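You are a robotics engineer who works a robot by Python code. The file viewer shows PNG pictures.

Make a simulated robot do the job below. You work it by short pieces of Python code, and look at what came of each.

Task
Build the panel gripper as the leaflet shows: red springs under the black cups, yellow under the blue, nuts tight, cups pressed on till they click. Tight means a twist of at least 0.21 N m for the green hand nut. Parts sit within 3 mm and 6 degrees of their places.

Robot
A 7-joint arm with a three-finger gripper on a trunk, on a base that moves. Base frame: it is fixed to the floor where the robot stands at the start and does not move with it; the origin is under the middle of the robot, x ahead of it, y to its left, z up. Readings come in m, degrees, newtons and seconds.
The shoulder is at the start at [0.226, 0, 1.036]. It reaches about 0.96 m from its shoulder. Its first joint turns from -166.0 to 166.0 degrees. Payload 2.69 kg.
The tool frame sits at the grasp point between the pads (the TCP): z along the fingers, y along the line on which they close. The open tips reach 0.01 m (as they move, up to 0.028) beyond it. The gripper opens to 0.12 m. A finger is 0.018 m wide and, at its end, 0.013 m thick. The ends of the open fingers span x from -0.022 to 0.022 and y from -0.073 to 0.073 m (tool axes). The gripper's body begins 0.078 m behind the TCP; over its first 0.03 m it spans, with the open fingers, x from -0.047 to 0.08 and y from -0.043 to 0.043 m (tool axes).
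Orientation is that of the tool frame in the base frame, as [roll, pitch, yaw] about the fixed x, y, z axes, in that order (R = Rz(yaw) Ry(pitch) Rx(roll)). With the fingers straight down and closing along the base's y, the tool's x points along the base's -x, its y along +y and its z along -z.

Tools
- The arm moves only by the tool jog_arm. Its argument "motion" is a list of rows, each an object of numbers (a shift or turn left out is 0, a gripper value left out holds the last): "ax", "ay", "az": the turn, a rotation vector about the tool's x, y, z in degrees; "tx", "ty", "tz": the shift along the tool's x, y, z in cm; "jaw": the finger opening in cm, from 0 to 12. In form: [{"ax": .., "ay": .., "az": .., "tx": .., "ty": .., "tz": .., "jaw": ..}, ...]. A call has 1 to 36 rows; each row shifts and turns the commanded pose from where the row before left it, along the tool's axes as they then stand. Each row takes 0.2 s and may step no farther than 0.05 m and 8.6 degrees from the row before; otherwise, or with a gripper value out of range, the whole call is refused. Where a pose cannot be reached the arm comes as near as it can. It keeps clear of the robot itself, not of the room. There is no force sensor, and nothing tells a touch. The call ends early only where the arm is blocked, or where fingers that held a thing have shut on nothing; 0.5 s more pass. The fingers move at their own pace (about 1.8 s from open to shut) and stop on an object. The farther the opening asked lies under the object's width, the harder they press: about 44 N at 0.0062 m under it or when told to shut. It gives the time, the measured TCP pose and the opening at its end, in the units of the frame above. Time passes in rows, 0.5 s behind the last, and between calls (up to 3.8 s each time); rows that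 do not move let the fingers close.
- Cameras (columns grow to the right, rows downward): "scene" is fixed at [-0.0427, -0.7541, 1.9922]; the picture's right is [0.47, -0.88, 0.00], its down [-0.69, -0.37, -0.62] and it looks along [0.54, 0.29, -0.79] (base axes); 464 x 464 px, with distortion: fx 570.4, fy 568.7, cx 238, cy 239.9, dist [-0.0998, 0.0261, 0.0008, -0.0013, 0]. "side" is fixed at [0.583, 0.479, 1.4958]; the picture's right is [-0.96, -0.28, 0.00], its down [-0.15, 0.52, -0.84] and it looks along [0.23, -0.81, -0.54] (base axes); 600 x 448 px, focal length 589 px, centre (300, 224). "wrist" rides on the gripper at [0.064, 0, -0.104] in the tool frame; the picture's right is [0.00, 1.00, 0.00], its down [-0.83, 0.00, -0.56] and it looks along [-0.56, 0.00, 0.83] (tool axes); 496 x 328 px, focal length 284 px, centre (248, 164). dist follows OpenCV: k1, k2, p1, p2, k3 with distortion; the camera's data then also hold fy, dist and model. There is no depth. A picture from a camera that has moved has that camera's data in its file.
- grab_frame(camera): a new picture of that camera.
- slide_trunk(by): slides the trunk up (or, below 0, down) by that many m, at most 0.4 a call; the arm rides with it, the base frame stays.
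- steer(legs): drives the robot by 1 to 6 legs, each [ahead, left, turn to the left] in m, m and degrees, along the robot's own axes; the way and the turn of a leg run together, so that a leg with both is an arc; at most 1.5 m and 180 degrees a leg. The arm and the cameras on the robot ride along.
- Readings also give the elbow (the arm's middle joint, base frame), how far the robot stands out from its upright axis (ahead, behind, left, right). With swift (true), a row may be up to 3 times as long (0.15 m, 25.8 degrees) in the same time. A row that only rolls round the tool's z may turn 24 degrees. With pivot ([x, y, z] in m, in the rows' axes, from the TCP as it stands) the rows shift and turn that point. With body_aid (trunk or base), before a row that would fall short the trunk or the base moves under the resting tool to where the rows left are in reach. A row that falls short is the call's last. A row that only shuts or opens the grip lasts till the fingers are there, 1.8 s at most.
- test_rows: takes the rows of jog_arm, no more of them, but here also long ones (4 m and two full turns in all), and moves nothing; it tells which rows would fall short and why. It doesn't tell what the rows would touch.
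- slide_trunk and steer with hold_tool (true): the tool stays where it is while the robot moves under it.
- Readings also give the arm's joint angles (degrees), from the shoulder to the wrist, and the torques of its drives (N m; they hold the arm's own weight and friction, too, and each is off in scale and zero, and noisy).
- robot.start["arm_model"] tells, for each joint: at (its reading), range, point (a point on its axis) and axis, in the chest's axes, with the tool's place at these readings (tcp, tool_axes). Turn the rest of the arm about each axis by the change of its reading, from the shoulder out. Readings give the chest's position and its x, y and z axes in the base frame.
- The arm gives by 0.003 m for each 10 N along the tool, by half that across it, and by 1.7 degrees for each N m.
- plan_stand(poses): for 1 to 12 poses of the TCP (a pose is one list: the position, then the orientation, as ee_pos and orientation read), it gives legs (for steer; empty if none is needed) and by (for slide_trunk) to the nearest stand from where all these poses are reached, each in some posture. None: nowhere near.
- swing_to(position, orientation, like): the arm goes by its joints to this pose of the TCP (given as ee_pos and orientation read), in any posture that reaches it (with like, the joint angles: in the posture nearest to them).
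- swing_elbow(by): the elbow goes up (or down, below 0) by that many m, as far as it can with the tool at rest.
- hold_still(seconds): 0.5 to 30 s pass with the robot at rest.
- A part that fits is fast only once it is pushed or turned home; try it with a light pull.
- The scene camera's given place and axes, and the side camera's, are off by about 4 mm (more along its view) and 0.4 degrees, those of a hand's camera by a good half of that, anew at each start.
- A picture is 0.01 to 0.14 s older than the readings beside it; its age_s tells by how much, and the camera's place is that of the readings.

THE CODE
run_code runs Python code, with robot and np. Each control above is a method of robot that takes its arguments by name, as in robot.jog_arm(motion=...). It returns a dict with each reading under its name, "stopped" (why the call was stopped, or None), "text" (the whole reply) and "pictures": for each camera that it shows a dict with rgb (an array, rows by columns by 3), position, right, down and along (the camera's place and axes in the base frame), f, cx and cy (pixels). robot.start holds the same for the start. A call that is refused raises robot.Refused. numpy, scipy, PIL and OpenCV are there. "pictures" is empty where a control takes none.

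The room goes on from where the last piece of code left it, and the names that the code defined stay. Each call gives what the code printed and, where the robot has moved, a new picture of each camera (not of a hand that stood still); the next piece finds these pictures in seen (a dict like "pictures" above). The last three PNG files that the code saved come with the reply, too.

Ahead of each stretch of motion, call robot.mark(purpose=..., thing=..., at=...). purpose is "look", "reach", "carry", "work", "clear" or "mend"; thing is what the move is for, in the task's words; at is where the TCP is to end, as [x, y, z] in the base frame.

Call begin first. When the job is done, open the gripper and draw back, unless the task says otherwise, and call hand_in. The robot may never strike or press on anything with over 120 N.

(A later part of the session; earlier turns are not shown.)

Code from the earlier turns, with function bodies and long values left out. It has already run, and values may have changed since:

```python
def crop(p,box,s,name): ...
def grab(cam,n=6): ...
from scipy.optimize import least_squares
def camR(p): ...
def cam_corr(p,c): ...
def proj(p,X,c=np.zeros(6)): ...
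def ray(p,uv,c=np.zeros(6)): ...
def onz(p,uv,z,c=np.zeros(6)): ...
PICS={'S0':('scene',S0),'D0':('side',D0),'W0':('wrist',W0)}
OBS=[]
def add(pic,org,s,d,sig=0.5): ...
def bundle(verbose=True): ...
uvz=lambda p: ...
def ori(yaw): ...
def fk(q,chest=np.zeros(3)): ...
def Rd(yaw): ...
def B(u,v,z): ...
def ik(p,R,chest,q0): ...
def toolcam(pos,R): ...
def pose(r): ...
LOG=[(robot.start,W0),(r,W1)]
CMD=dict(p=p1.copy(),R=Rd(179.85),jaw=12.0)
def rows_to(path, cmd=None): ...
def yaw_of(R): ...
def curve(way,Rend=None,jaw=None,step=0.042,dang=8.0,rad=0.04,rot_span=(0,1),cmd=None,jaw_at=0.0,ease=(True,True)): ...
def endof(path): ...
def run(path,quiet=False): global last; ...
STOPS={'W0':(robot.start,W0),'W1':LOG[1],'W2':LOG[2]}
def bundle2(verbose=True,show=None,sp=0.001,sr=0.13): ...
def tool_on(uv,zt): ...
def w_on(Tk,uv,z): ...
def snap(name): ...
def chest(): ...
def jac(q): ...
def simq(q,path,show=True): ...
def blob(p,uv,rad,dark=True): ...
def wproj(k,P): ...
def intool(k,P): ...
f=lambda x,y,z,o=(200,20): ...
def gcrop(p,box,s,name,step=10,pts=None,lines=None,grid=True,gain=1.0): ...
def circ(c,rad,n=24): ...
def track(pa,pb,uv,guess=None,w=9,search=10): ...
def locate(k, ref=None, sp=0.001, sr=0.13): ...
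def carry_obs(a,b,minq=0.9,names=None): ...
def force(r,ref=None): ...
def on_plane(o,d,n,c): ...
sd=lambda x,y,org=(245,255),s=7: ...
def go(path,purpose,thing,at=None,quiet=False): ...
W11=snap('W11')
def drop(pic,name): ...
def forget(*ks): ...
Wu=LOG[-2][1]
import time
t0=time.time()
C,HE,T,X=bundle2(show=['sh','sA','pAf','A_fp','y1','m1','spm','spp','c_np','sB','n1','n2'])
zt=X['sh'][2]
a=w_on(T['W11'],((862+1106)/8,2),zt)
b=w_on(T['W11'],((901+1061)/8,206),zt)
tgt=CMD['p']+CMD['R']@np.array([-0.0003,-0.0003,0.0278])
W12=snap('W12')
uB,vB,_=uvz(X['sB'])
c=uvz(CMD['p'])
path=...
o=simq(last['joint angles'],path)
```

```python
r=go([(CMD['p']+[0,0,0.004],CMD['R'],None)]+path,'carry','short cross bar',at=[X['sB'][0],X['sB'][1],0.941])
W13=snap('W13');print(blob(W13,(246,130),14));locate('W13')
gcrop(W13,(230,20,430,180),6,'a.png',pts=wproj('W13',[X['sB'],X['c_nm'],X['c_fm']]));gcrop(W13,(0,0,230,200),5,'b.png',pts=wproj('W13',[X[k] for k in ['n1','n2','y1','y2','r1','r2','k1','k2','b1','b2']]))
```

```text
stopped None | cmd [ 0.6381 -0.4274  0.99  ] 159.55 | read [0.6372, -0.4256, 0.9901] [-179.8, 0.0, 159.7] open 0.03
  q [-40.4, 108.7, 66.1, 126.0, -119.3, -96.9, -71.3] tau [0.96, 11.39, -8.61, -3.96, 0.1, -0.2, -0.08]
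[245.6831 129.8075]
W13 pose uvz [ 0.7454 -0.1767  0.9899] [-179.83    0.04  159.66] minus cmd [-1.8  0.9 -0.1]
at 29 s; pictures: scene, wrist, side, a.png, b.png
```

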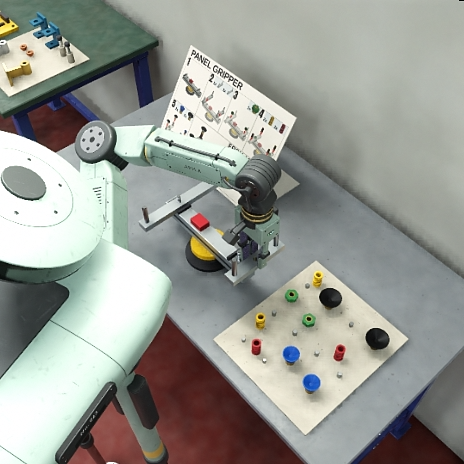

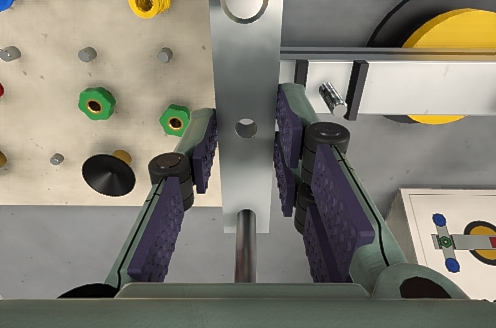

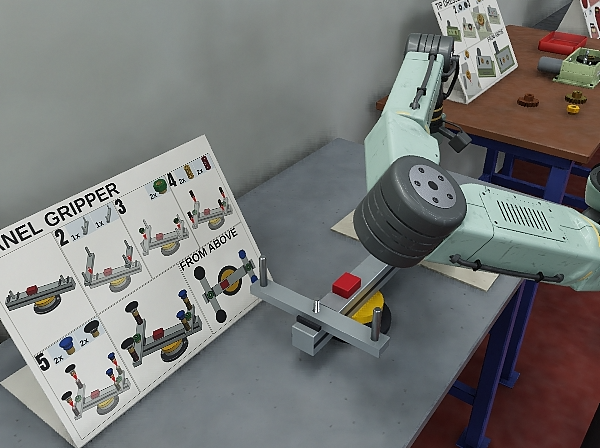

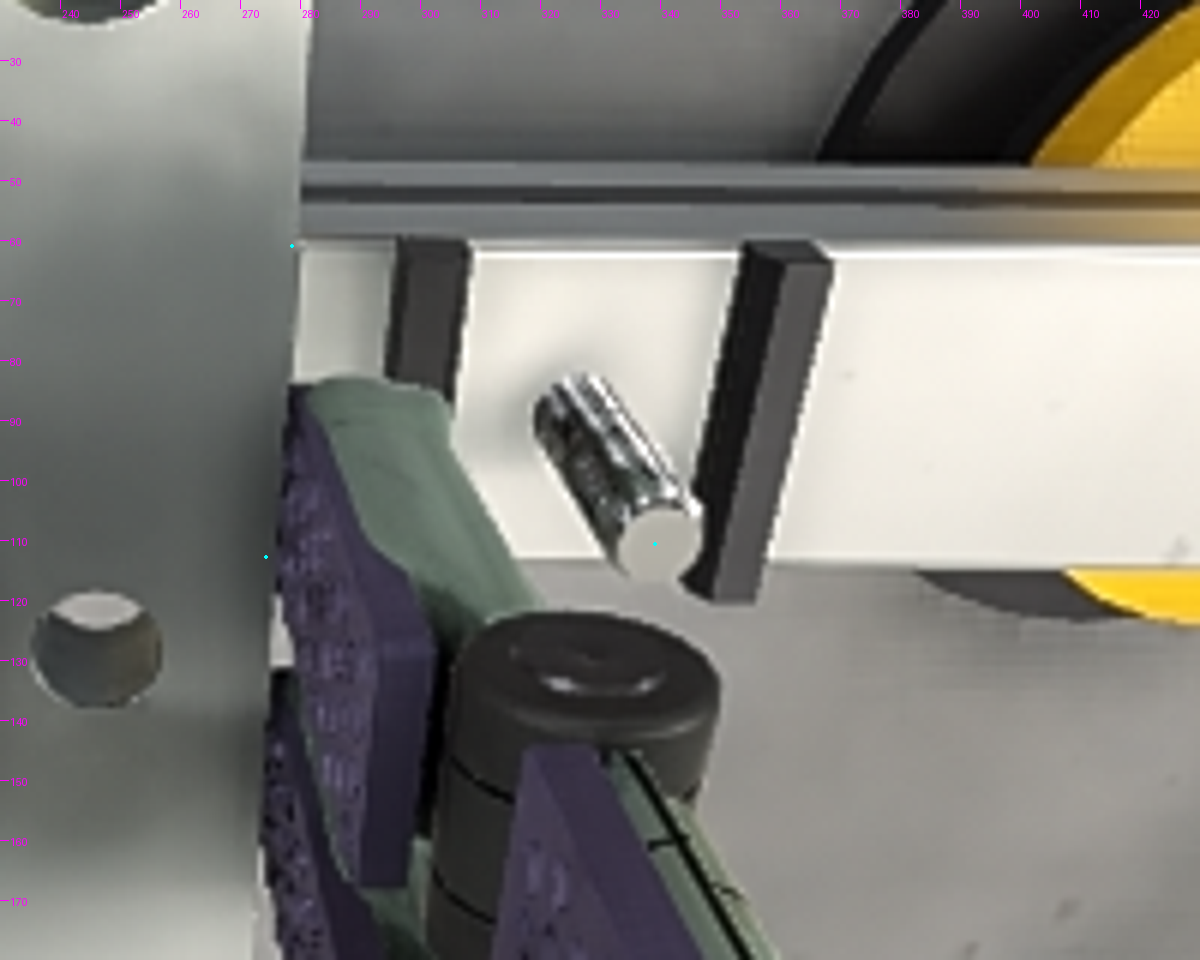

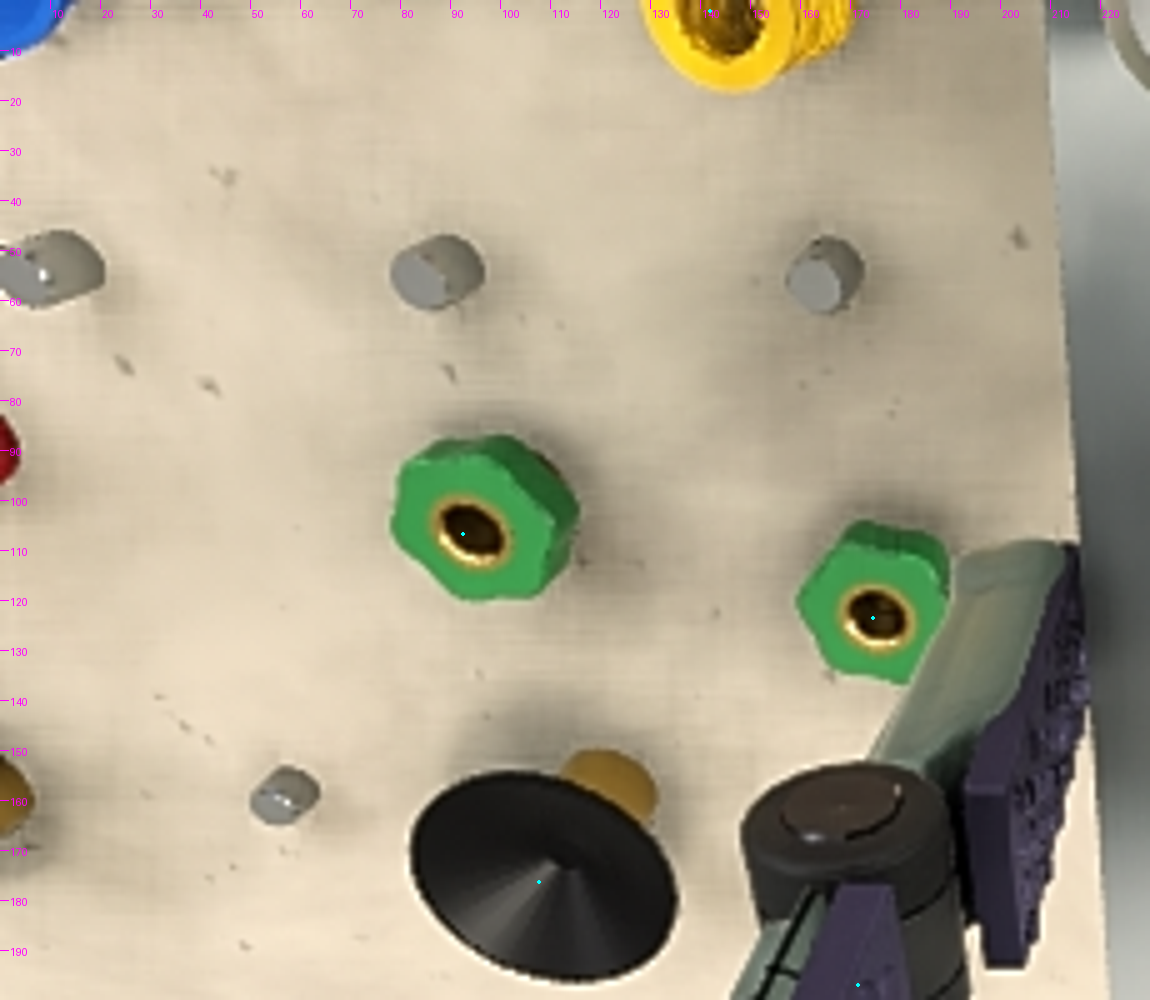

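```python
add('W13',(230,20),6,dict(sB=(659,543)));add('W13',(0,0),5,dict(n2=(472,532),n1=(877,617),k1=(546,879)))
add('W12',(0,0),1,dict(sh=blob(W12,(246,130),14)));add('W12',(150,60),4,dict(s_nm=(296,692)));carry_obs('W11','W12',0.8,['y1','m1'])
C,HE,T,X=bundle2(False)
print(HE['position'],uvz(X['sB']),uvz(X['sA']),uvz(T['W13'][0]),uvz(T['W13'][0]-CMD['p']),'hole in tool',intool('W12',X['sh']))
for k in ['n1','n2']: print(k,X[k],uvz(X[k]))
h=intool('W12',X['sh'])
uB,vB,_=uvz(X['sB'])
tgt=B(uB+h[0]+0.0012,vB-h[1],0.940+0.002+h[2]+0.016)
path=curve([tgt+[0,0,0.007],tgt],Rd(159.55),step=0.02,rad=0.015)
r=run(path);force(r);REF=r
W14=snap('W14');carry_obs('W13','W14',0.8,['n1','n2']);locate('W14')
gcrop(W14,(170,40,330,150),7,'a.png',pts=wproj('W14',[X['sB'],X['c_nm'],X['c_fm']]))
```

```text
y1 [ 0.33 -2.33] 0.708; m1 [-0.67 -1.  ] 0.975; 
[ 0.0671  0.0009 -0.1076] [ 0.747  -0.1215  0.9388] [0.7476 0.1081 0.94  ] [ 0.7454 -0.1771  0.9903] [-0.0018  0.0004  0.0003] hole in tool [ 0.0009 -0.      0.023 ]
n1 [ 0.665  -0.5127  0.8446] [ 0.8022 -0.2481  0.8446]
n2 [ 0.6227 -0.5765  0.8448] [ 0.7849 -0.3226  0.8448]
stopped None | cmd [ 0.6594 -0.3755  0.981 ] 159.55 | read [0.6582, -0.3761, 0.9814] [-179.9, 0.1, 159.6] open 0.03
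  q [-47.9, 104.4, 65.4, 126.9, -116.6, -99.8, -64.3] tau [1.08, 12.55, -8.65, -3.82, 0.13, -0.16, -0.12]
side force on tool (u,v) [-0.3  0.3] twist -0.02
n2 [ 0.83 -0.83] 0.946; n1 [ 0.33 -0.5 ] 0.934; 
W14 pose uvz [ 0.7483 -0.1226  0.982 ] [-179.87    0.12  159.61] minus cmd [-0.8 -1.2  1.1]
at 30 s; pictures: scene, wrist, side, a.png
```

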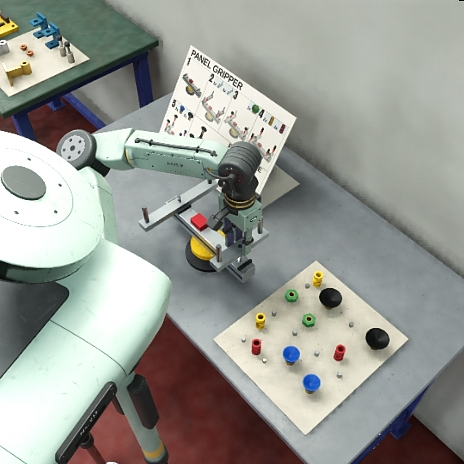

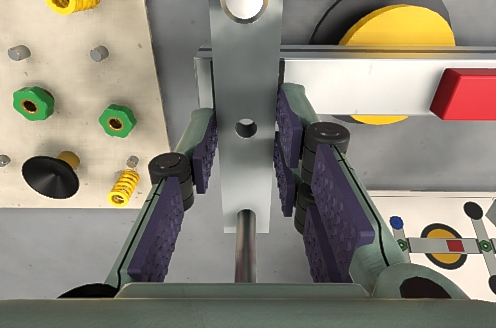

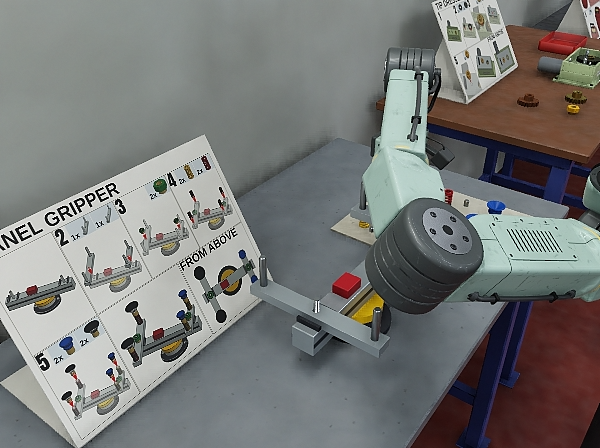

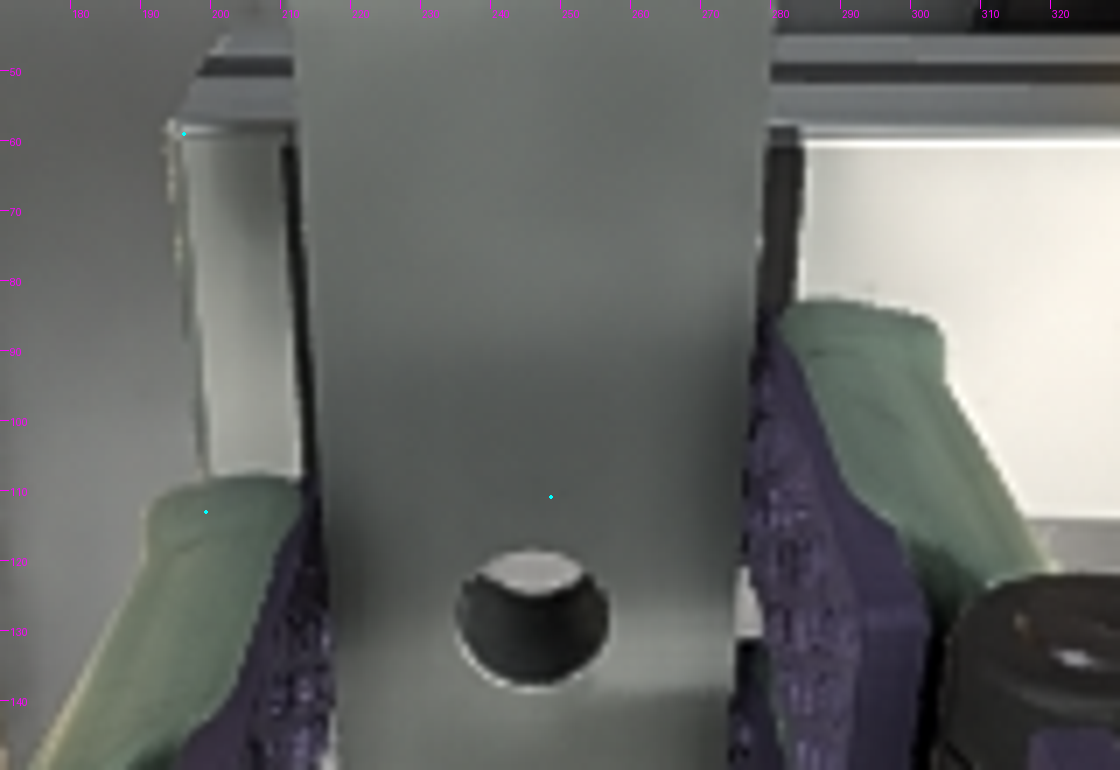

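```python
a=CMD['p']+B(-0.0005,0.001,-0.002)
r=run([(a,CMD['R'],None)]+[(a+[0,0,-z],CMD['R'],None) for z in (0.002,0.005,0.008)]);force(r,REF)
W15=snap('W15');carry_obs('W14','W15',0.8);locate('W15')
```

```text
stopped None | cmd [ 0.6593 -0.3744  0.971 ] 159.55 | read [0.6578, -0.3751, 0.9727] [-179.7, -0.1, 159.7] open 0.03
  q [-48.6, 104.0, 66.8, 127.8, -115.7, -98.6, -64.0] tau [0.48, 11.91, -8.38, -4.95, 0.83, -0.46, -0.05]
side force on tool (u,v) [-2.2 -2. ] twist 0.05 | change of force (u,v,z) [-2.  -2.2  0.3]
n2 [-0.17  0.  ] 0.987; n1 [-0.33  0.17] 0.949; 
W15 pose uvz [ 0.7477 -0.1215  0.9721] [-179.66   -0.09  159.63] minus cmd [-0.8 -1.1  1.2]
at 31 s; pictures: scene, wrist, side
```

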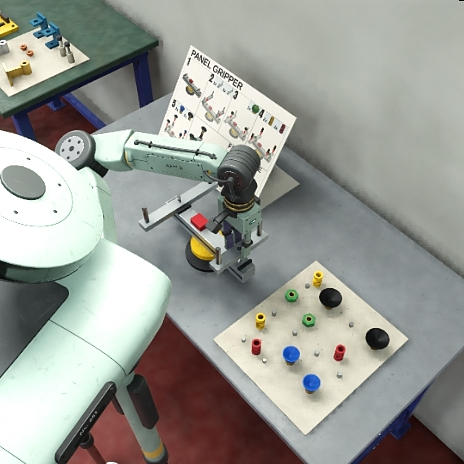

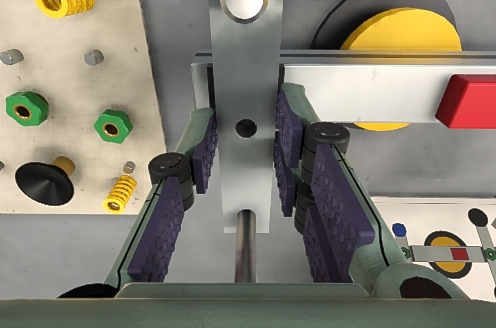

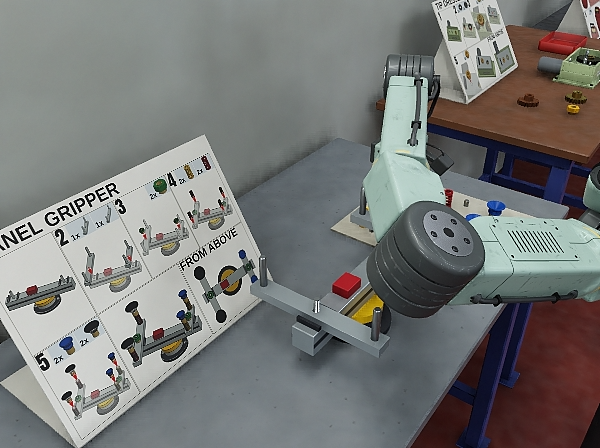

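```python
a=CMD['p']+B(-0.0005,-0.0004,-0.004);tgt=a.copy();tgt[2]=0.938
r=run([(a,CMD['R'],None)]+curve([tgt],step=0.009,cmd=dict(p=a,R=CMD['R']),ease=(False,True)));force(r,REF)
W16=snap('W16');carry_obs('W15','W16',0.8);locate('W16')
gcrop(W16,(80,60,330,200),5,'a.png',pts=wproj('W16',[X['sB'],X['n1']]))
```

```text
stopped None | cmd [ 0.6587 -0.3746  0.938 ] 159.55 | read [0.6588, -0.3752, 0.9419] [-179.9, 0.1, 159.7] open 0.03
  q [-48.5, 101.8, 70.5, 130.3, -111.6, -96.6, -64.9] tau [1.36, 11.39, -6.13, -2.3, 0.29, -0.08, -0.19]
side force on tool (u,v) [-0.9  0.3] twist -0.09 | change of force (u,v,z) [-0.6  0.1  9.7]
n2 [2.17 2.17] 0.68; n1 [0.33 1.5 ] 0.888; 
W16 pose uvz [ 0.7474 -0.1219  0.9415] [-179.97    0.09  159.73] minus cmd [-0.7 -1.   3.5]
at 33 s; pictures: scene, wrist, side, a.png
```

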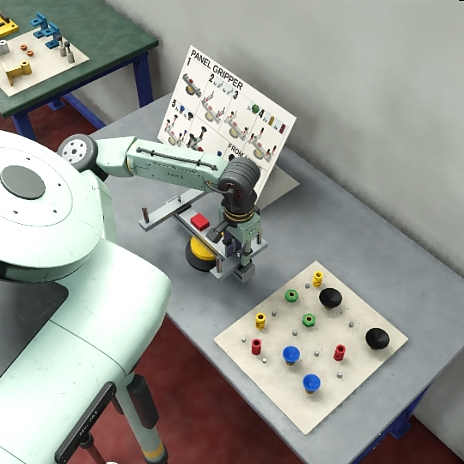

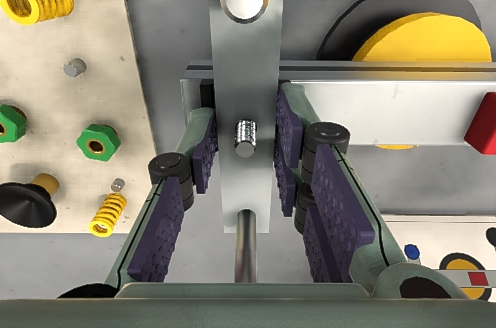

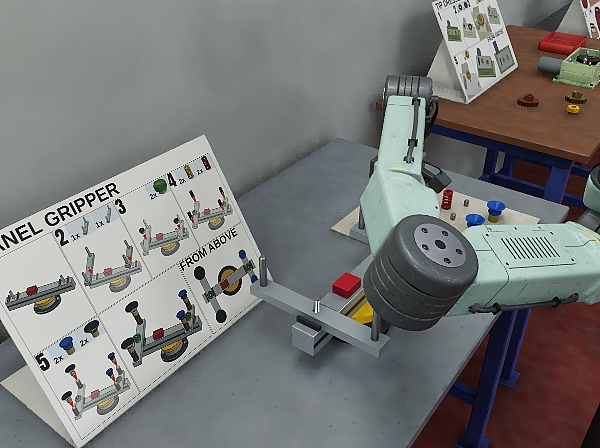

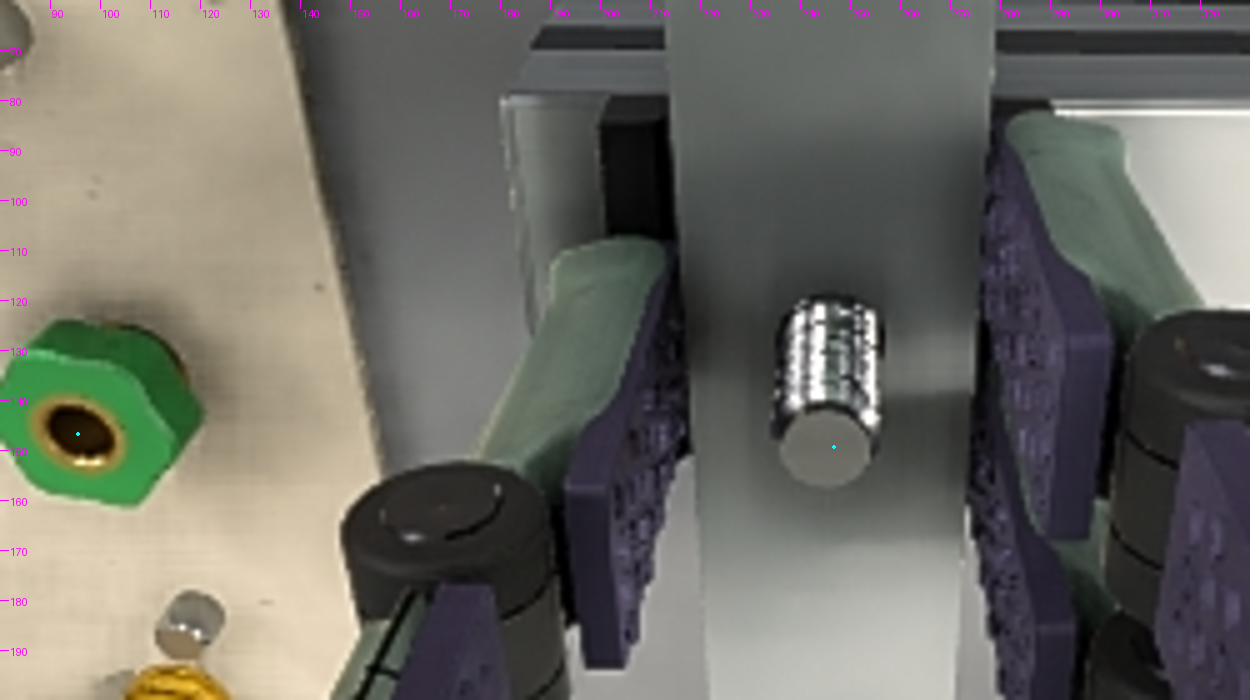

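```python
drop('W16','n1');add('W16',(80,60),5,dict(sB=(826,449),n1=(80,433)))
C,HE,T,X=bundle2(False);print(HE['position'])
for k in ['sA','sB','n1','n2']: print(k,uvz(X[k]))
def hexang(k,name,pts,org,s):
    P=np.array([w_on(T[k],np.array(org)+np.array(q)/s,X[name][2])-X[name] for q in pts])
    a=np.arctan2(P[:,1],P[:,0]);print(name,np.degrees(a).round(0)%60,np.linalg.norm(P,axis=1).round(4))
    return np.degrees(np.angle(np.exp(6j*a).sum()))/6%60
h1=hexang('W13','n1',[(797,600),(834,668),(906,682),(913,553),(842,545)],(0,0),5)
h1b=hexang('W16','n1',[(28,352),(112,362),(167,440),(133,505),(45,490)],(80,60),5)
h2=hexang('W13','n2',[(391,525),(404,463),(489,455),(556,521),(535,593),(462,598)],(0,0),5)
print(h1,h1b,h2,last['elbow'])
```

```text
[ 0.0671  0.001  -0.1076]
sA [0.7476 0.108  0.94  ]
sB [ 0.747  -0.1218  0.9391]
n1 [ 0.8024 -0.248   0.8445]
n2 [ 0.785  -0.3226  0.8446]
n1 [56. 57. 54.  7. 57.] [0.0156 0.0154 0.0149 0.0161 0.0158]
n1 [53.  5.  5. 59.  1.] [0.0157 0.0164 0.0144 0.0153 0.0147]
n2 [ 5. 12. 13. 17. 14. 16.] [0.015  0.0159 0.0169 0.0167 0.0152 0.015 ]
58.0261175870959 0.5305504181243371 12.723874347021763 [0.5969, -0.0218, 1.1199]
at 33 s; pictures: none, as the robot has not moved
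```

```python
def cyl(c,rad,z0,z1):
    return np.concatenate([circ([c[0],c[1],z],rad,12) for z in np.linspace(z0,z1,max(2,int((z1-z0)/0.008)))])
def boxp(u0,u1,v0,v1,z):
    return np.array([B(u,v,z) for u in np.linspace(u0,u1,int((u1-u0)/.008)+2) for v in np.linspace(v0,v1,int((v1-v0)/.008)+2)])
POST=dict(Af=B(0.848,0.1085,0.9717),An=B(0.6476,0.1075,0.9717),Bf=B(0.809,-0.1218,0.9712),Bn=B(0.685,-0.1218,0.9712))
OBST={k:cyl(p,0.006,0.917,0.972) for k,p in POST.items()}
OBST.update(beam=boxp(.728,.768,-.158,.143,.908),barA=boxp(.631,.864,.093,.123,.918),barB=boxp(.669,.825,-.137,-.107,.918),red=boxp(.733,.762,.004,.045,.919),
  sA=cyl(X['sA'],.005,.917,.94),sB=cyl(X['sB'],.005,.917,.94),
  leaf=np.array([B(0.903+t*0.151,v,0.82+t*0.265) for t in np.linspace(0,1,25) for v in np.linspace(0.011,0.434,30)]))
for k,rad in dict(y1=.011,y2=.011,r1=.011,r2=.011,n1=.016,n2=.016,k1=.027,k2=.027,b1=.019,b2=.019).items(): OBST[k]=cyl(X[k],rad,0.823,X[k][2])
def boxd(P,lo,hi): return np.linalg.norm(np.maximum(0,np.maximum(np.array(lo)-P,P-np.array(hi))),axis=1).min()
def segd(P,a,b):
    t=np.clip((P-a)@(b-a)/((b-a)@(b-a)),0,1);return np.linalg.norm(P-a-t[:,None]*(b-a),axis=1).min()
def check(path,jaw=0.045,held=None,skip=()):
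    o=simq(last['joint angles'],path,False);best={}
    for (P,Q,_),(q,e) in zip(path,o):
        pts=fk(q,chest())[2]
        for k,O in OBST.items():
            if k in skip: continue
            L=(O-P)@Q;h=jaw/2
            ds=dict(tips=boxd(L,[-.023,-h-.014,-.01],[.023,h+.014,.029]),knuckle=boxd(L,[-.024,-max(h+.024,.043),-.08],[.024,max(h+.024,.043),-.003]),body=boxd(L,[-.05,-.052,-.2],[.09,.052,-.078]),
               arm=min(segd(O,pts[1],pts[3])-.06,segd(O,pts[3],pts[5])-.06,np.linalg.norm(O-pts[3],axis=1).min()-.085))
            if held: ds['held']=boxd(L,[-held[0],-held[0],0],[held[0],held[0],held[1]])
            for a,d in ds.items(): best[(a,k)]=min(best.get((a,k),9),d)
    print(len(path),'rows; q end',o[-1][0].round(0),'elbow',o[-1][1].round(3),'| nearest',[(k,int(v*1000)) for k,v in sorted(best.items(),key=lambda x:x[1])[:5]],'| arm',min((int(v*1000),k[1]) for k,v in best.items() if k[0]=='arm'))
    print(robot.test_rows(motion=rows_to(path))['text'])
a=CMD['p']+[0,0,0.003]
pre=[(a,CMD['R'],None),(a,CMD['R'],4.4)]
c=uvz(a);n=uvz(X['n1'])
p1_=pre+curve([B(c[0],c[1],0.995)],cmd=endof(pre))
p2_=curve([B(c[0]+0.005,c[1]-0.06,1.0),B(n[0],n[1],0.97),B(n[0],n[1],0.89)],Rd(239.5),rad=0.04,cmd=endof(p1_))
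check(p1_+p2_,skip=['n1','barB','beam','sB'])
```

```text
17 rows; q end [ -25.  120.   93.  120. -116.  -73. -150.] elbow [0.653 0.068 1.217] | nearest [(('tips', 'k1'), 22), (('knuckle', 'Bf'), 31), (('tips', 'y1'), 31), (('tips', 'Bn'), 31), (('tips', 'Bf'), 31)] | arm (99, 'An')
every row is in reach
at 33 s; pictures: scene, wrist, side
```

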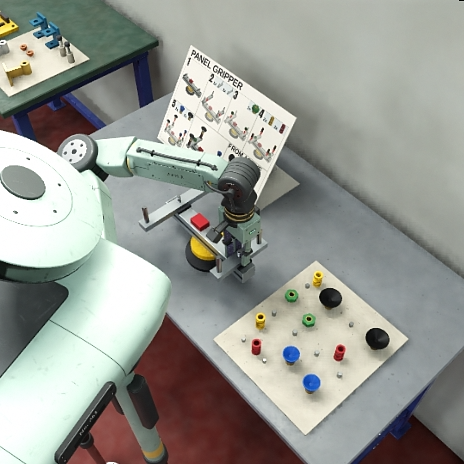

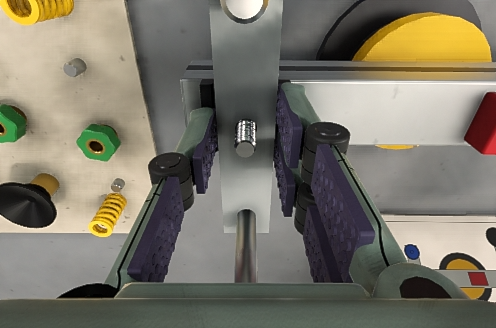

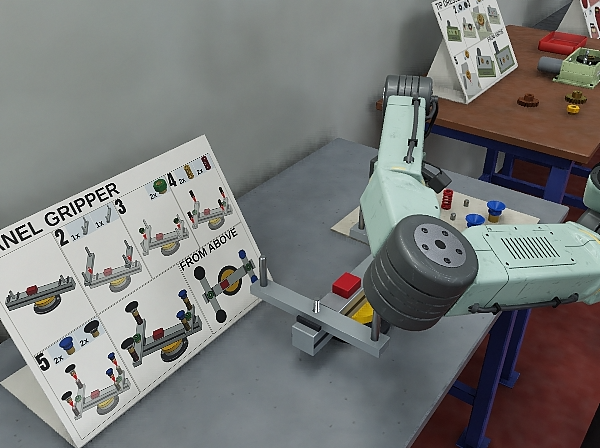

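```python
go(p1_,'clear','short cross bar',quiet=True);Wv=snap('Wv')
r=go(p2_,'reach','green hand nut',at=X['n1']+[0,0,0.018])
W17=snap('W17');locate('W17')
gcrop(Wv,(0,0,496,280),2.8,'b.png')
gcrop(W17,(100,40,400,290),4.5,'a.png',pts=wproj('W17',[X['n1'],X['sB'],X['c_fm'],X['c_nm'],POST['Bf'],POST['Bn']]))
```

```text
stopped None | cmd [ 0.6652 -0.5128  0.89  ] -120.5 | read [0.6648, -0.5123, 0.891] [179.8, 0.2, -120.4] open 0.0433
  q [-24.8, 108.5, 86.3, 119.9, -108.1, -84.1, -154.5] tau [0.92, 12.63, -8.67, -2.36, 0.16, -0.13, -0.09]
W17 pose uvz [ 0.8016 -0.2478  0.8907] [ 179.84    0.15 -120.47] minus cmd [-0.8  0.2  0.7]
at 37 s; pictures: scene, wrist, side, b.png, a.png
```

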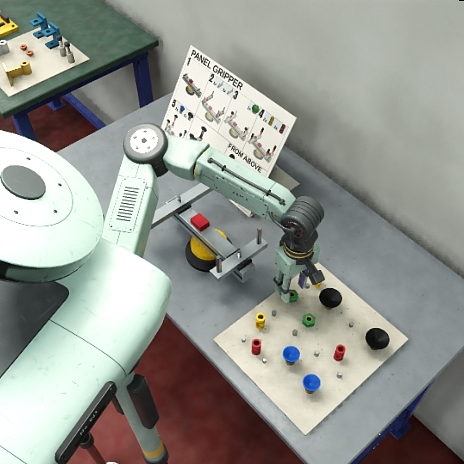

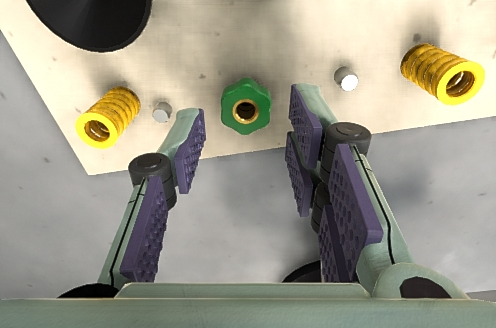

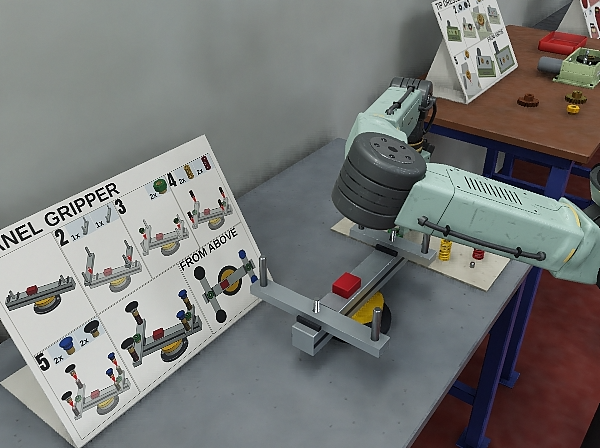

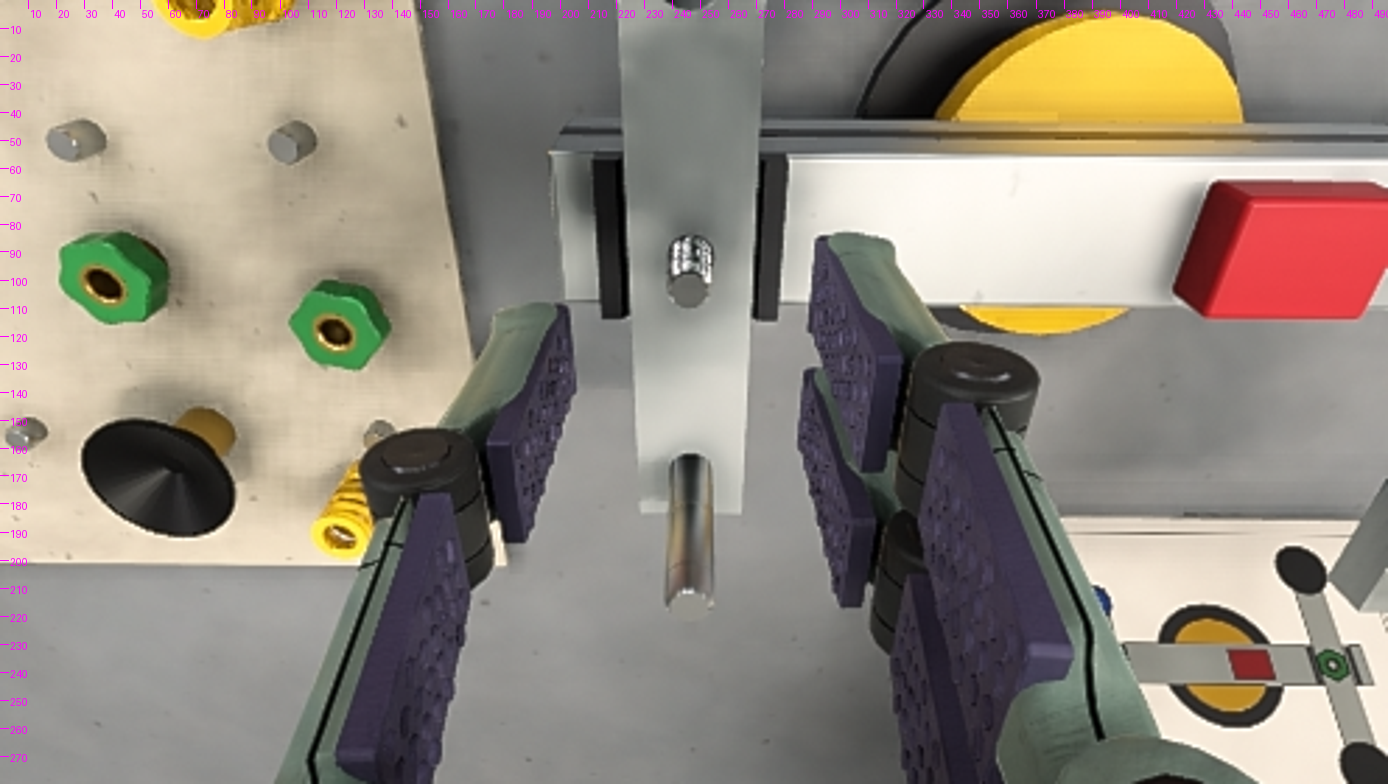

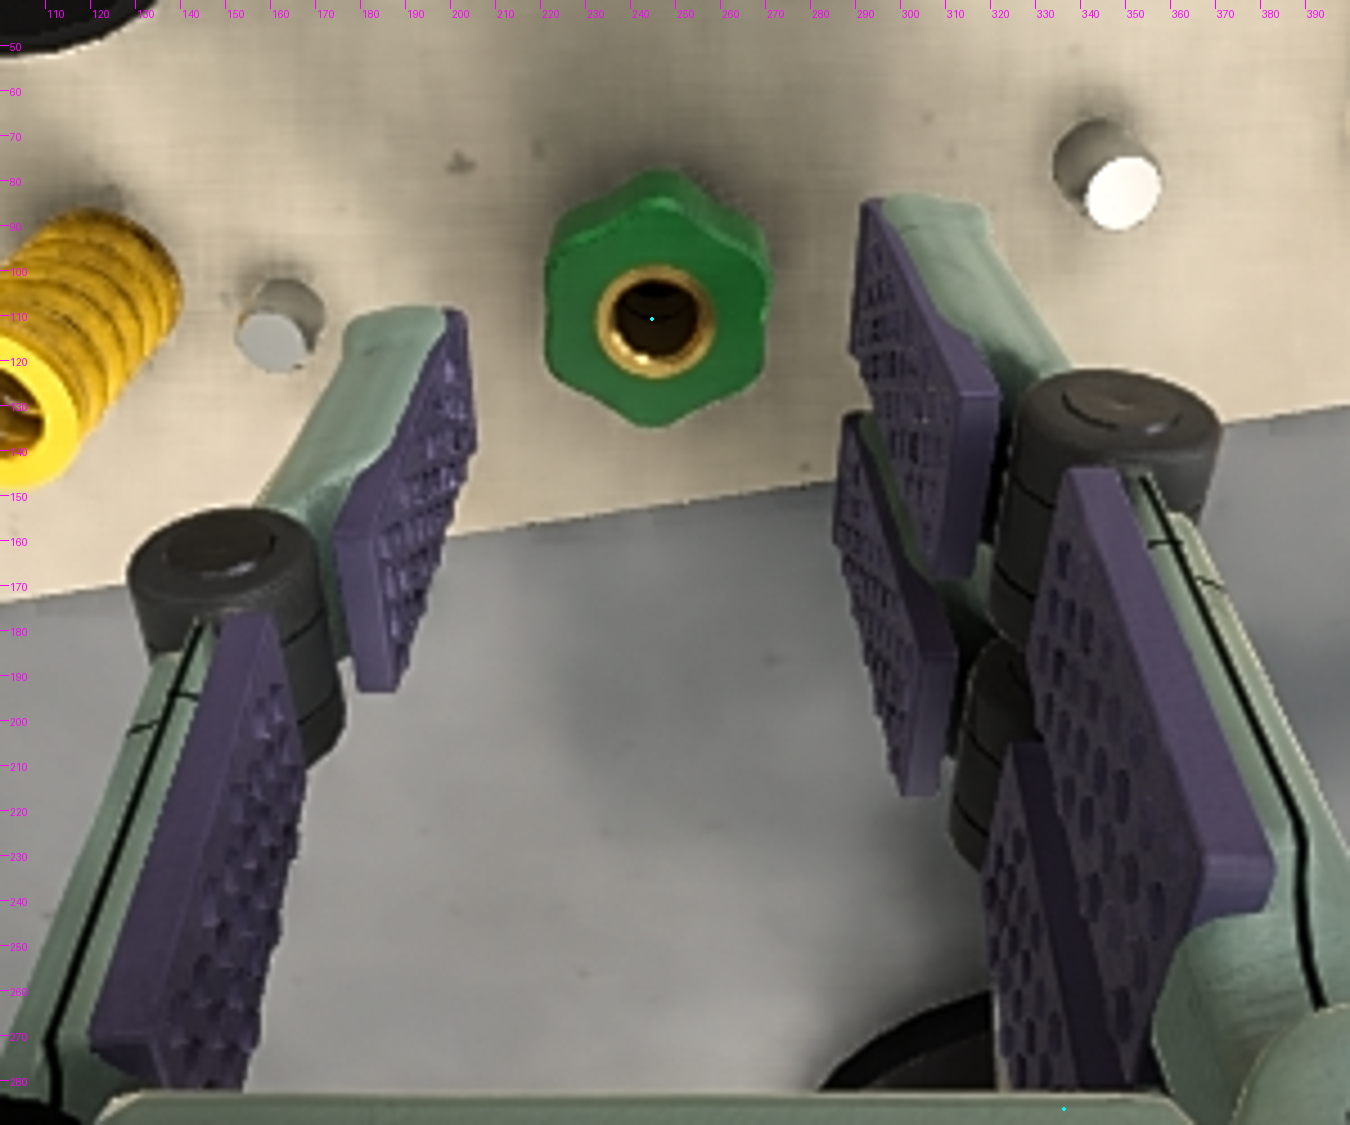

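```python
from scipy.ndimage import map_coordinates
def ringfit(p,Tk,c,rad,feat,sign=1,span=0.0022,arc=None,it=3):
    # circle in a level plane; feat(rgb) rises (sign=1) going outward
    F=feat(p['rgb'].astype(float));c=np.array(c,float)
    ang=np.linspace(0,2*np.pi,48,endpoint=False) if arc is None else np.radians(np.linspace(arc[0],arc[1],36)+yaw_of(Tk[1]))
    D=np.stack([np.cos(ang),np.sin(ang),0*ang],1)
    for i in range(it):
        rs=rad+np.linspace(-span,span,41)
        P=c+rs[None,:,None]*D[:,None,:];uv=proj(HE,(P-Tk[0])@Tk[1])
        val=map_coordinates(F,[uv[...,1]-.5,uv[...,0]-.5],order=3,mode='nearest')
        g=sign*np.gradient(val,axis=1);j=g.argmax(1);E=P[np.arange(len(ang)),j,:2]
        ok=(j>0)&(j<40)
        s=least_squares(lambda x:(np.linalg.norm(E[ok]-x[:2],axis=1)-x[2])*1000,[c[0],c[1],rad],loss='cauchy',f_scale=0.2,x_scale=.001)
        c[:2]=s.x[:2];rad=s.x[2];span=max(span*0.6,0.001)
    return c,rad,proj(HE,(c-Tk[0])@Tk[1]),np.median(abs(s.fun))
green=lambda a:(a[...,1]-a[...,0])/(a.sum(-1)+30)
lum=lambda a:np.log(a.sum(-1)+30)
def ringobs(k,name,rad,feat,sign=1,**kw):
    c,rr,uv,e=ringfit(PICS[k][1],T[k],X[name],rad,feat,sign,**kw);print(k,name,((c-X[name])*1000).round(1),'r %.2f'%(rr*1000),uv.round(1),'e %.2f'%e)
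    if e<0.25: drop(k,name);OBS.append((k,name,uv,0.35))
locate('Wv')
for k,nm in [('W17','n1'),('Wv','n1'),('Wv','n2'),('W16','n1'),('W13','n1'),('W13','n2'),('W14','n1'),('W14','n2'),('W15','n1'),('W15','n2')]: ringobs(k,nm,0.0075,green)
for k,nm in [('W17','y1'),('W17','y2'),('W11','y1'),('W12','y1')]: ringobs(k,nm,0.0065,lum)
add('Wv',(0,0),2.8,dict(sB=(689,290),rb_fm=(1207,318),rb_nm=(1226,198)))
C,HE,T,X=bundle2(False);print(HE['position'])
for k in ['sA','sB','n1','n2','y1','y2']: print(k,uvz(X[k]))
h=intool('W17',X['n1']);print(h)
```

```text
Wv pose uvz [ 0.7467 -0.1221  0.9949] [-179.95    0.18  159.64] minus cmd [-55.8 126.  104.9]
W17 n1 [-0.1  0.8  0. ] r 8.02 [245.7 111.9] e 0.04
Wv n1 [-0.9 -0.4  0. ] r 7.94 [119.6 119.1] e 0.11
Wv n2 [-1.2 -0.4  0. ] r 7.90 [ 36.9 102. ] e 0.09
W16 n1 [ 0.2 -0.4  0. ] r 7.96 [ 95.6 147. ] e 0.09
W13 n1 [ 0.4 -0.3  0. ] r 7.98 [175.4 123.8] e 0.06
W13 n2 [ 0.1 -0.2  0. ] r 7.89 [ 94.3 106.6] e 0.10
W14 n1 [-0.1 -0.2  0. ] r 7.95 [115.4 124.2] e 0.10
W14 n2 [-0.2 -0.2  0. ] r 7.83 [ 29.4 106.7] e 0.10
W15 n1 [-0.  -0.3  0. ] r 7.92 [110.9 129.9] e 0.12
W15 n2 [ 0.1 -0.3  0. ] r 7.92 [ 22.6 112.1] e 0.06
W17 y1 [-0.2  0.2  0. ] r 6.37 [ 97.1 131.2] e 0.09
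W17 y2 [-0.3  0.6  0. ] r 6.31 [460.   84.3] e 0.09
W11 y1 [-0.  -0.3  0. ] r 6.32 [ 64.5 117.4] e 0.09
W12 y1 [-0.2 -0.7  0. ] r 6.32 [ 30.8 145.3] e 0.05
[ 0.067   0.0009 -0.1077]
sA [0.7476 0.108  0.9398]
sB [ 0.747  -0.1217  0.9388]
n1 [ 0.8022 -0.2481  0.8446]
n2 [ 0.7848 -0.3228  0.8445]
y1 [ 0.8806 -0.2589  0.863 ]
y2 [ 0.6967 -0.2525  0.8637]
[-0.0002 -0.0005  0.0459]
at 37 s; pictures: none, as the robot has not moved
```

```python
tgt=CMD['p']+CMD['R']@np.array([h[0],h[1],h[2]-0.0165])
path=curve([tgt],step=0.02)+[(tgt,CMD['R'],2.0)]
r=run(path);force(r)
W18=snap('W18');locate('W18')
for k,nm in [('W18','y1')]: ringobs(k,nm,0.0065,lum)
locate('W18')
I3=(np.zeros(3),np.eye(3))
def inhand(w,z,rad,feat,sign=1,**kw):
    c,rr,uv,e=ringfit(w,I3,[0,0,z],rad,feat,sign,**kw);print('in hand',(c*1000).round(2),'r %.2f'%(rr*1000),uv.round(2),'e %.2f'%e);return c,rr
print(intool('W18',X['n1']));inhand(W18,0.0165,0.008,green)
gcrop(W18,(170,70,330,190),7,'a.png')
```

```text
stopped None | cmd [ 0.6657 -0.5128  0.8606] -120.5 | read [0.6644, -0.5126, 0.8613] [179.8, 0.2, -120.4] open 0.0309
  q [-24.2, 106.3, 89.7, 120.8, -104.4, -82.2, -155.3] tau [1.09, 13.44, -8.98, -2.15, 0.04, -0.17, -0.09]
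side force on tool (u,v) [0.1 0.4] twist 0.01
W18 pose uvz [ 0.8014 -0.2482  0.8612] [ 179.81    0.16 -120.38] minus cmd [-1.5 -0.3  0.6]
W18 y1 [-0.5  0.8  0. ] r 6.40 [ 69.4 162.2] e 0.09
W18 pose uvz [ 0.802  -0.2488  0.8614] [ 179.82    0.16 -120.4 ] minus cmd [-0.9 -0.9  0.8]
[-0.0007 -0.0002  0.0168]
in hand [-0.24  0.5  16.5 ] r 7.98 [247.19 136.09] e 0.04
at 40 s; pictures: scene, wrist, side, a.png
```

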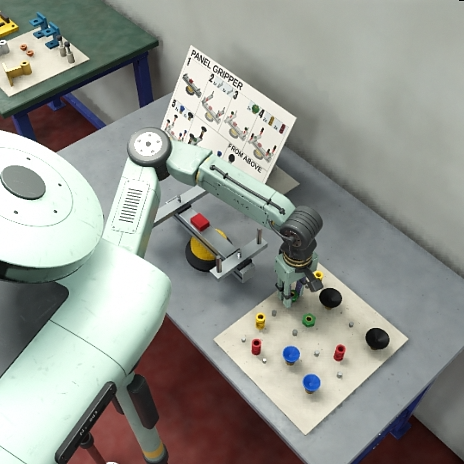

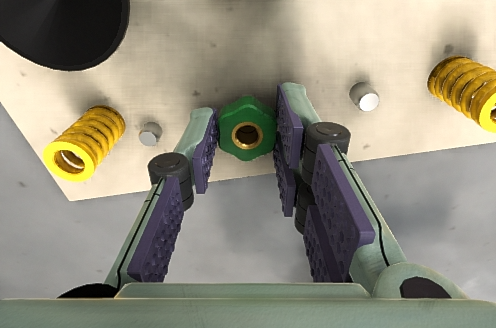

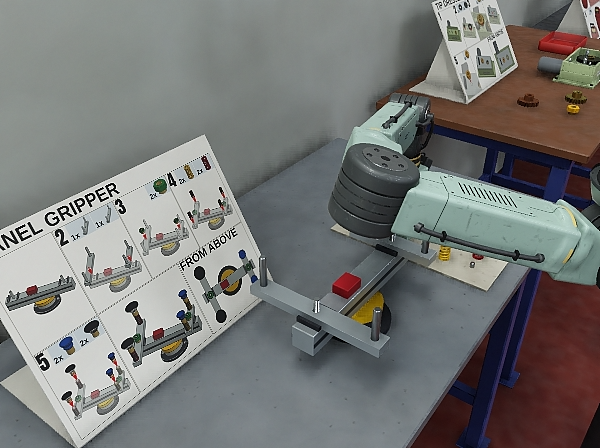

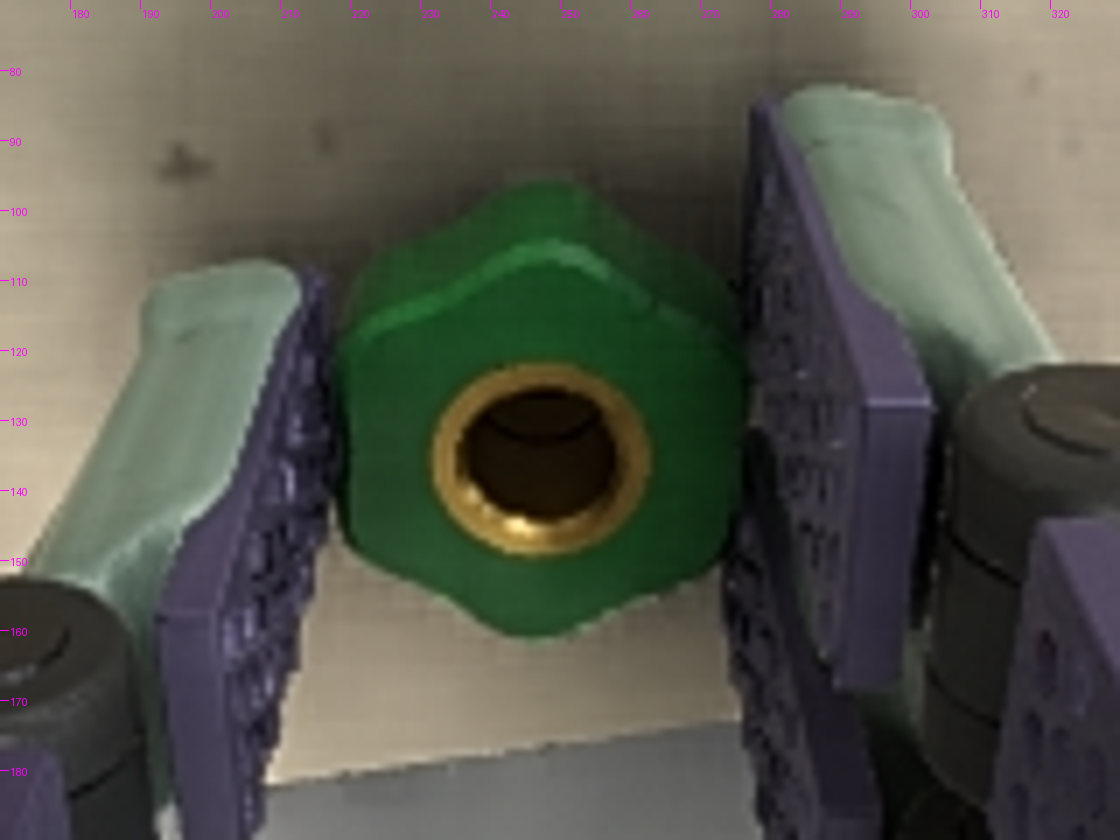

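```python
c=uvz(CMD['p']);s=uvz(X['sA'])
pre=curve([CMD['p']+[0,0,0.025]],step=0.012,ease=(True,False))
tgt=B(s[0]+0.001,s[1]+0.0005,0.982)
path=pre+curve([B(c[0],c[1],1.0),B(0.76,-0.15,1.04),B(s[0],s[1],1.04),tgt],Rd(296),rad=0.05,cmd=endof(pre),rot_span=(0.25,0.92),ease=(False,True))
check(path,jaw=0.031,held=(0.017,0.038),skip=['n1','sA'])
print([round(q[6]) for q,e in simq(last['joint angles'],path,False)])
for k in ['c_np','c_fp','rb_np','rb_fp','rb_nm','rb_fm','pAf','A_fp']: print(k,proj(HE,(X[k]-tgt)@Rd(296)).round(0))
print(proj(HE,(POST['An']-tgt)@Rd(296)))
```

```text
17 rows; q end [ -75.  106.   72.  114. -112.  -99. -160.] elbow [0.411 0.217 1.146] | nearest [(('knuckle', 'k1'), 20), (('knuckle', 'y1'), 24), (('held', 'barA'), 25), (('tips', 'k1'), 27), (('tips', 'Bf'), 34)] | arm (85, 'An')
every row is in reach
[-155, -155, -154, -153, -152, -150, -152, -155, -156, -157, -158, -158, -158, -158, -159, -159, -160]
c_np [233. 139.]
c_fp [194. 105.]
rb_np [346.  44.]
rb_fp [317.   2.]
rb_nm [412. -14.]
rb_fm [387. -60.]
pAf [ 41. -46.]
A_fp [ 63. -44.]
[359.9894 244.2525]
at 40 s; pictures: scene, wrist, side
```

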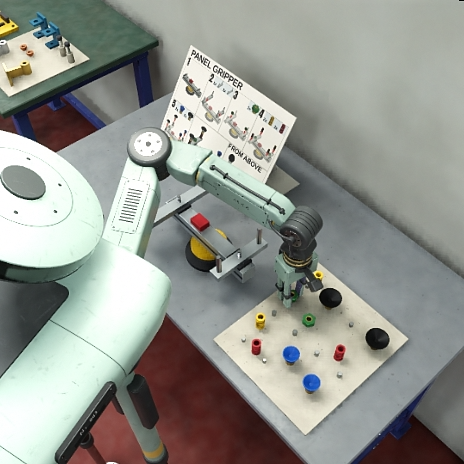

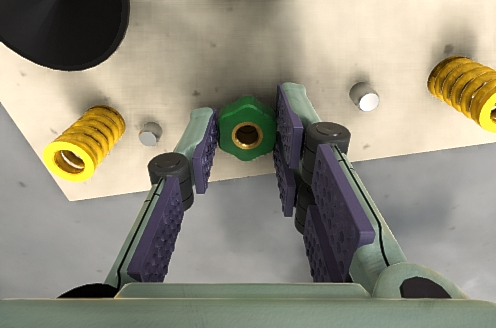

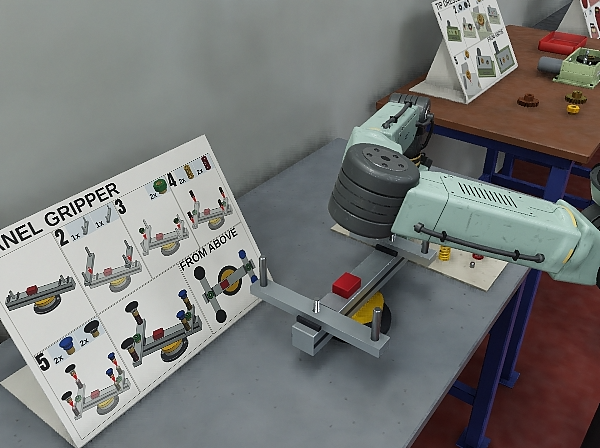

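```python
tgt=B(s[0]+0.001,s[1]+0.0005,1.03)
path=pre+curve([B(c[0],c[1],1.0),B(0.76,-0.15,1.045),B(s[0],s[1],1.05),tgt],Rd(294),rad=0.05,cmd=endof(pre),rot_span=(0.25,0.97),ease=(False,True))
r=go(path,'carry','green hand nut',at=X['sA']+[0,0,0.025]);force(r)
W19=snap('W19');locate('W19');inhand(W19,0.0165,0.008,green)
gcrop(W19,(40,0,440,230),3.5,'a.png',pts=wproj('W19',[X[k] for k in ['sA','c_np','c_fp','rb_np','rb_fp','rb_nm','rb_fm','pAf','A_fp']]+[POST['An']]))
gcrop(W19,(190,40,300,120),10,'b.png',pts=wproj('W19',circ(X['sA'],0.004)))
```

```text
stopped None | cmd [ 0.7394 -0.1599  1.03  ] -66.0 | read [0.7382, -0.1583, 1.03] [179.9, -0.1, -66.1] open 0.0309
  q [-74.1, 108.6, 67.1, 109.5, -115.9, -103.9, -156.5] tau [1.32, 14.32, -9.25, -3.34, -0.07, -0.19, -0.17]
side force on tool (u,v) [0.  0.7] twist -0.07
W19 pose uvz [0.747  0.1091 1.0302] [179.9   -0.07 -66.1 ] minus cmd [-1.6  0.6  0.2]
in hand [-0.15  0.55 16.5 ] r 8.01 [247.3  135.93] e 0.05
at 43 s; pictures: scene, wrist, side, a.png, b.png
```

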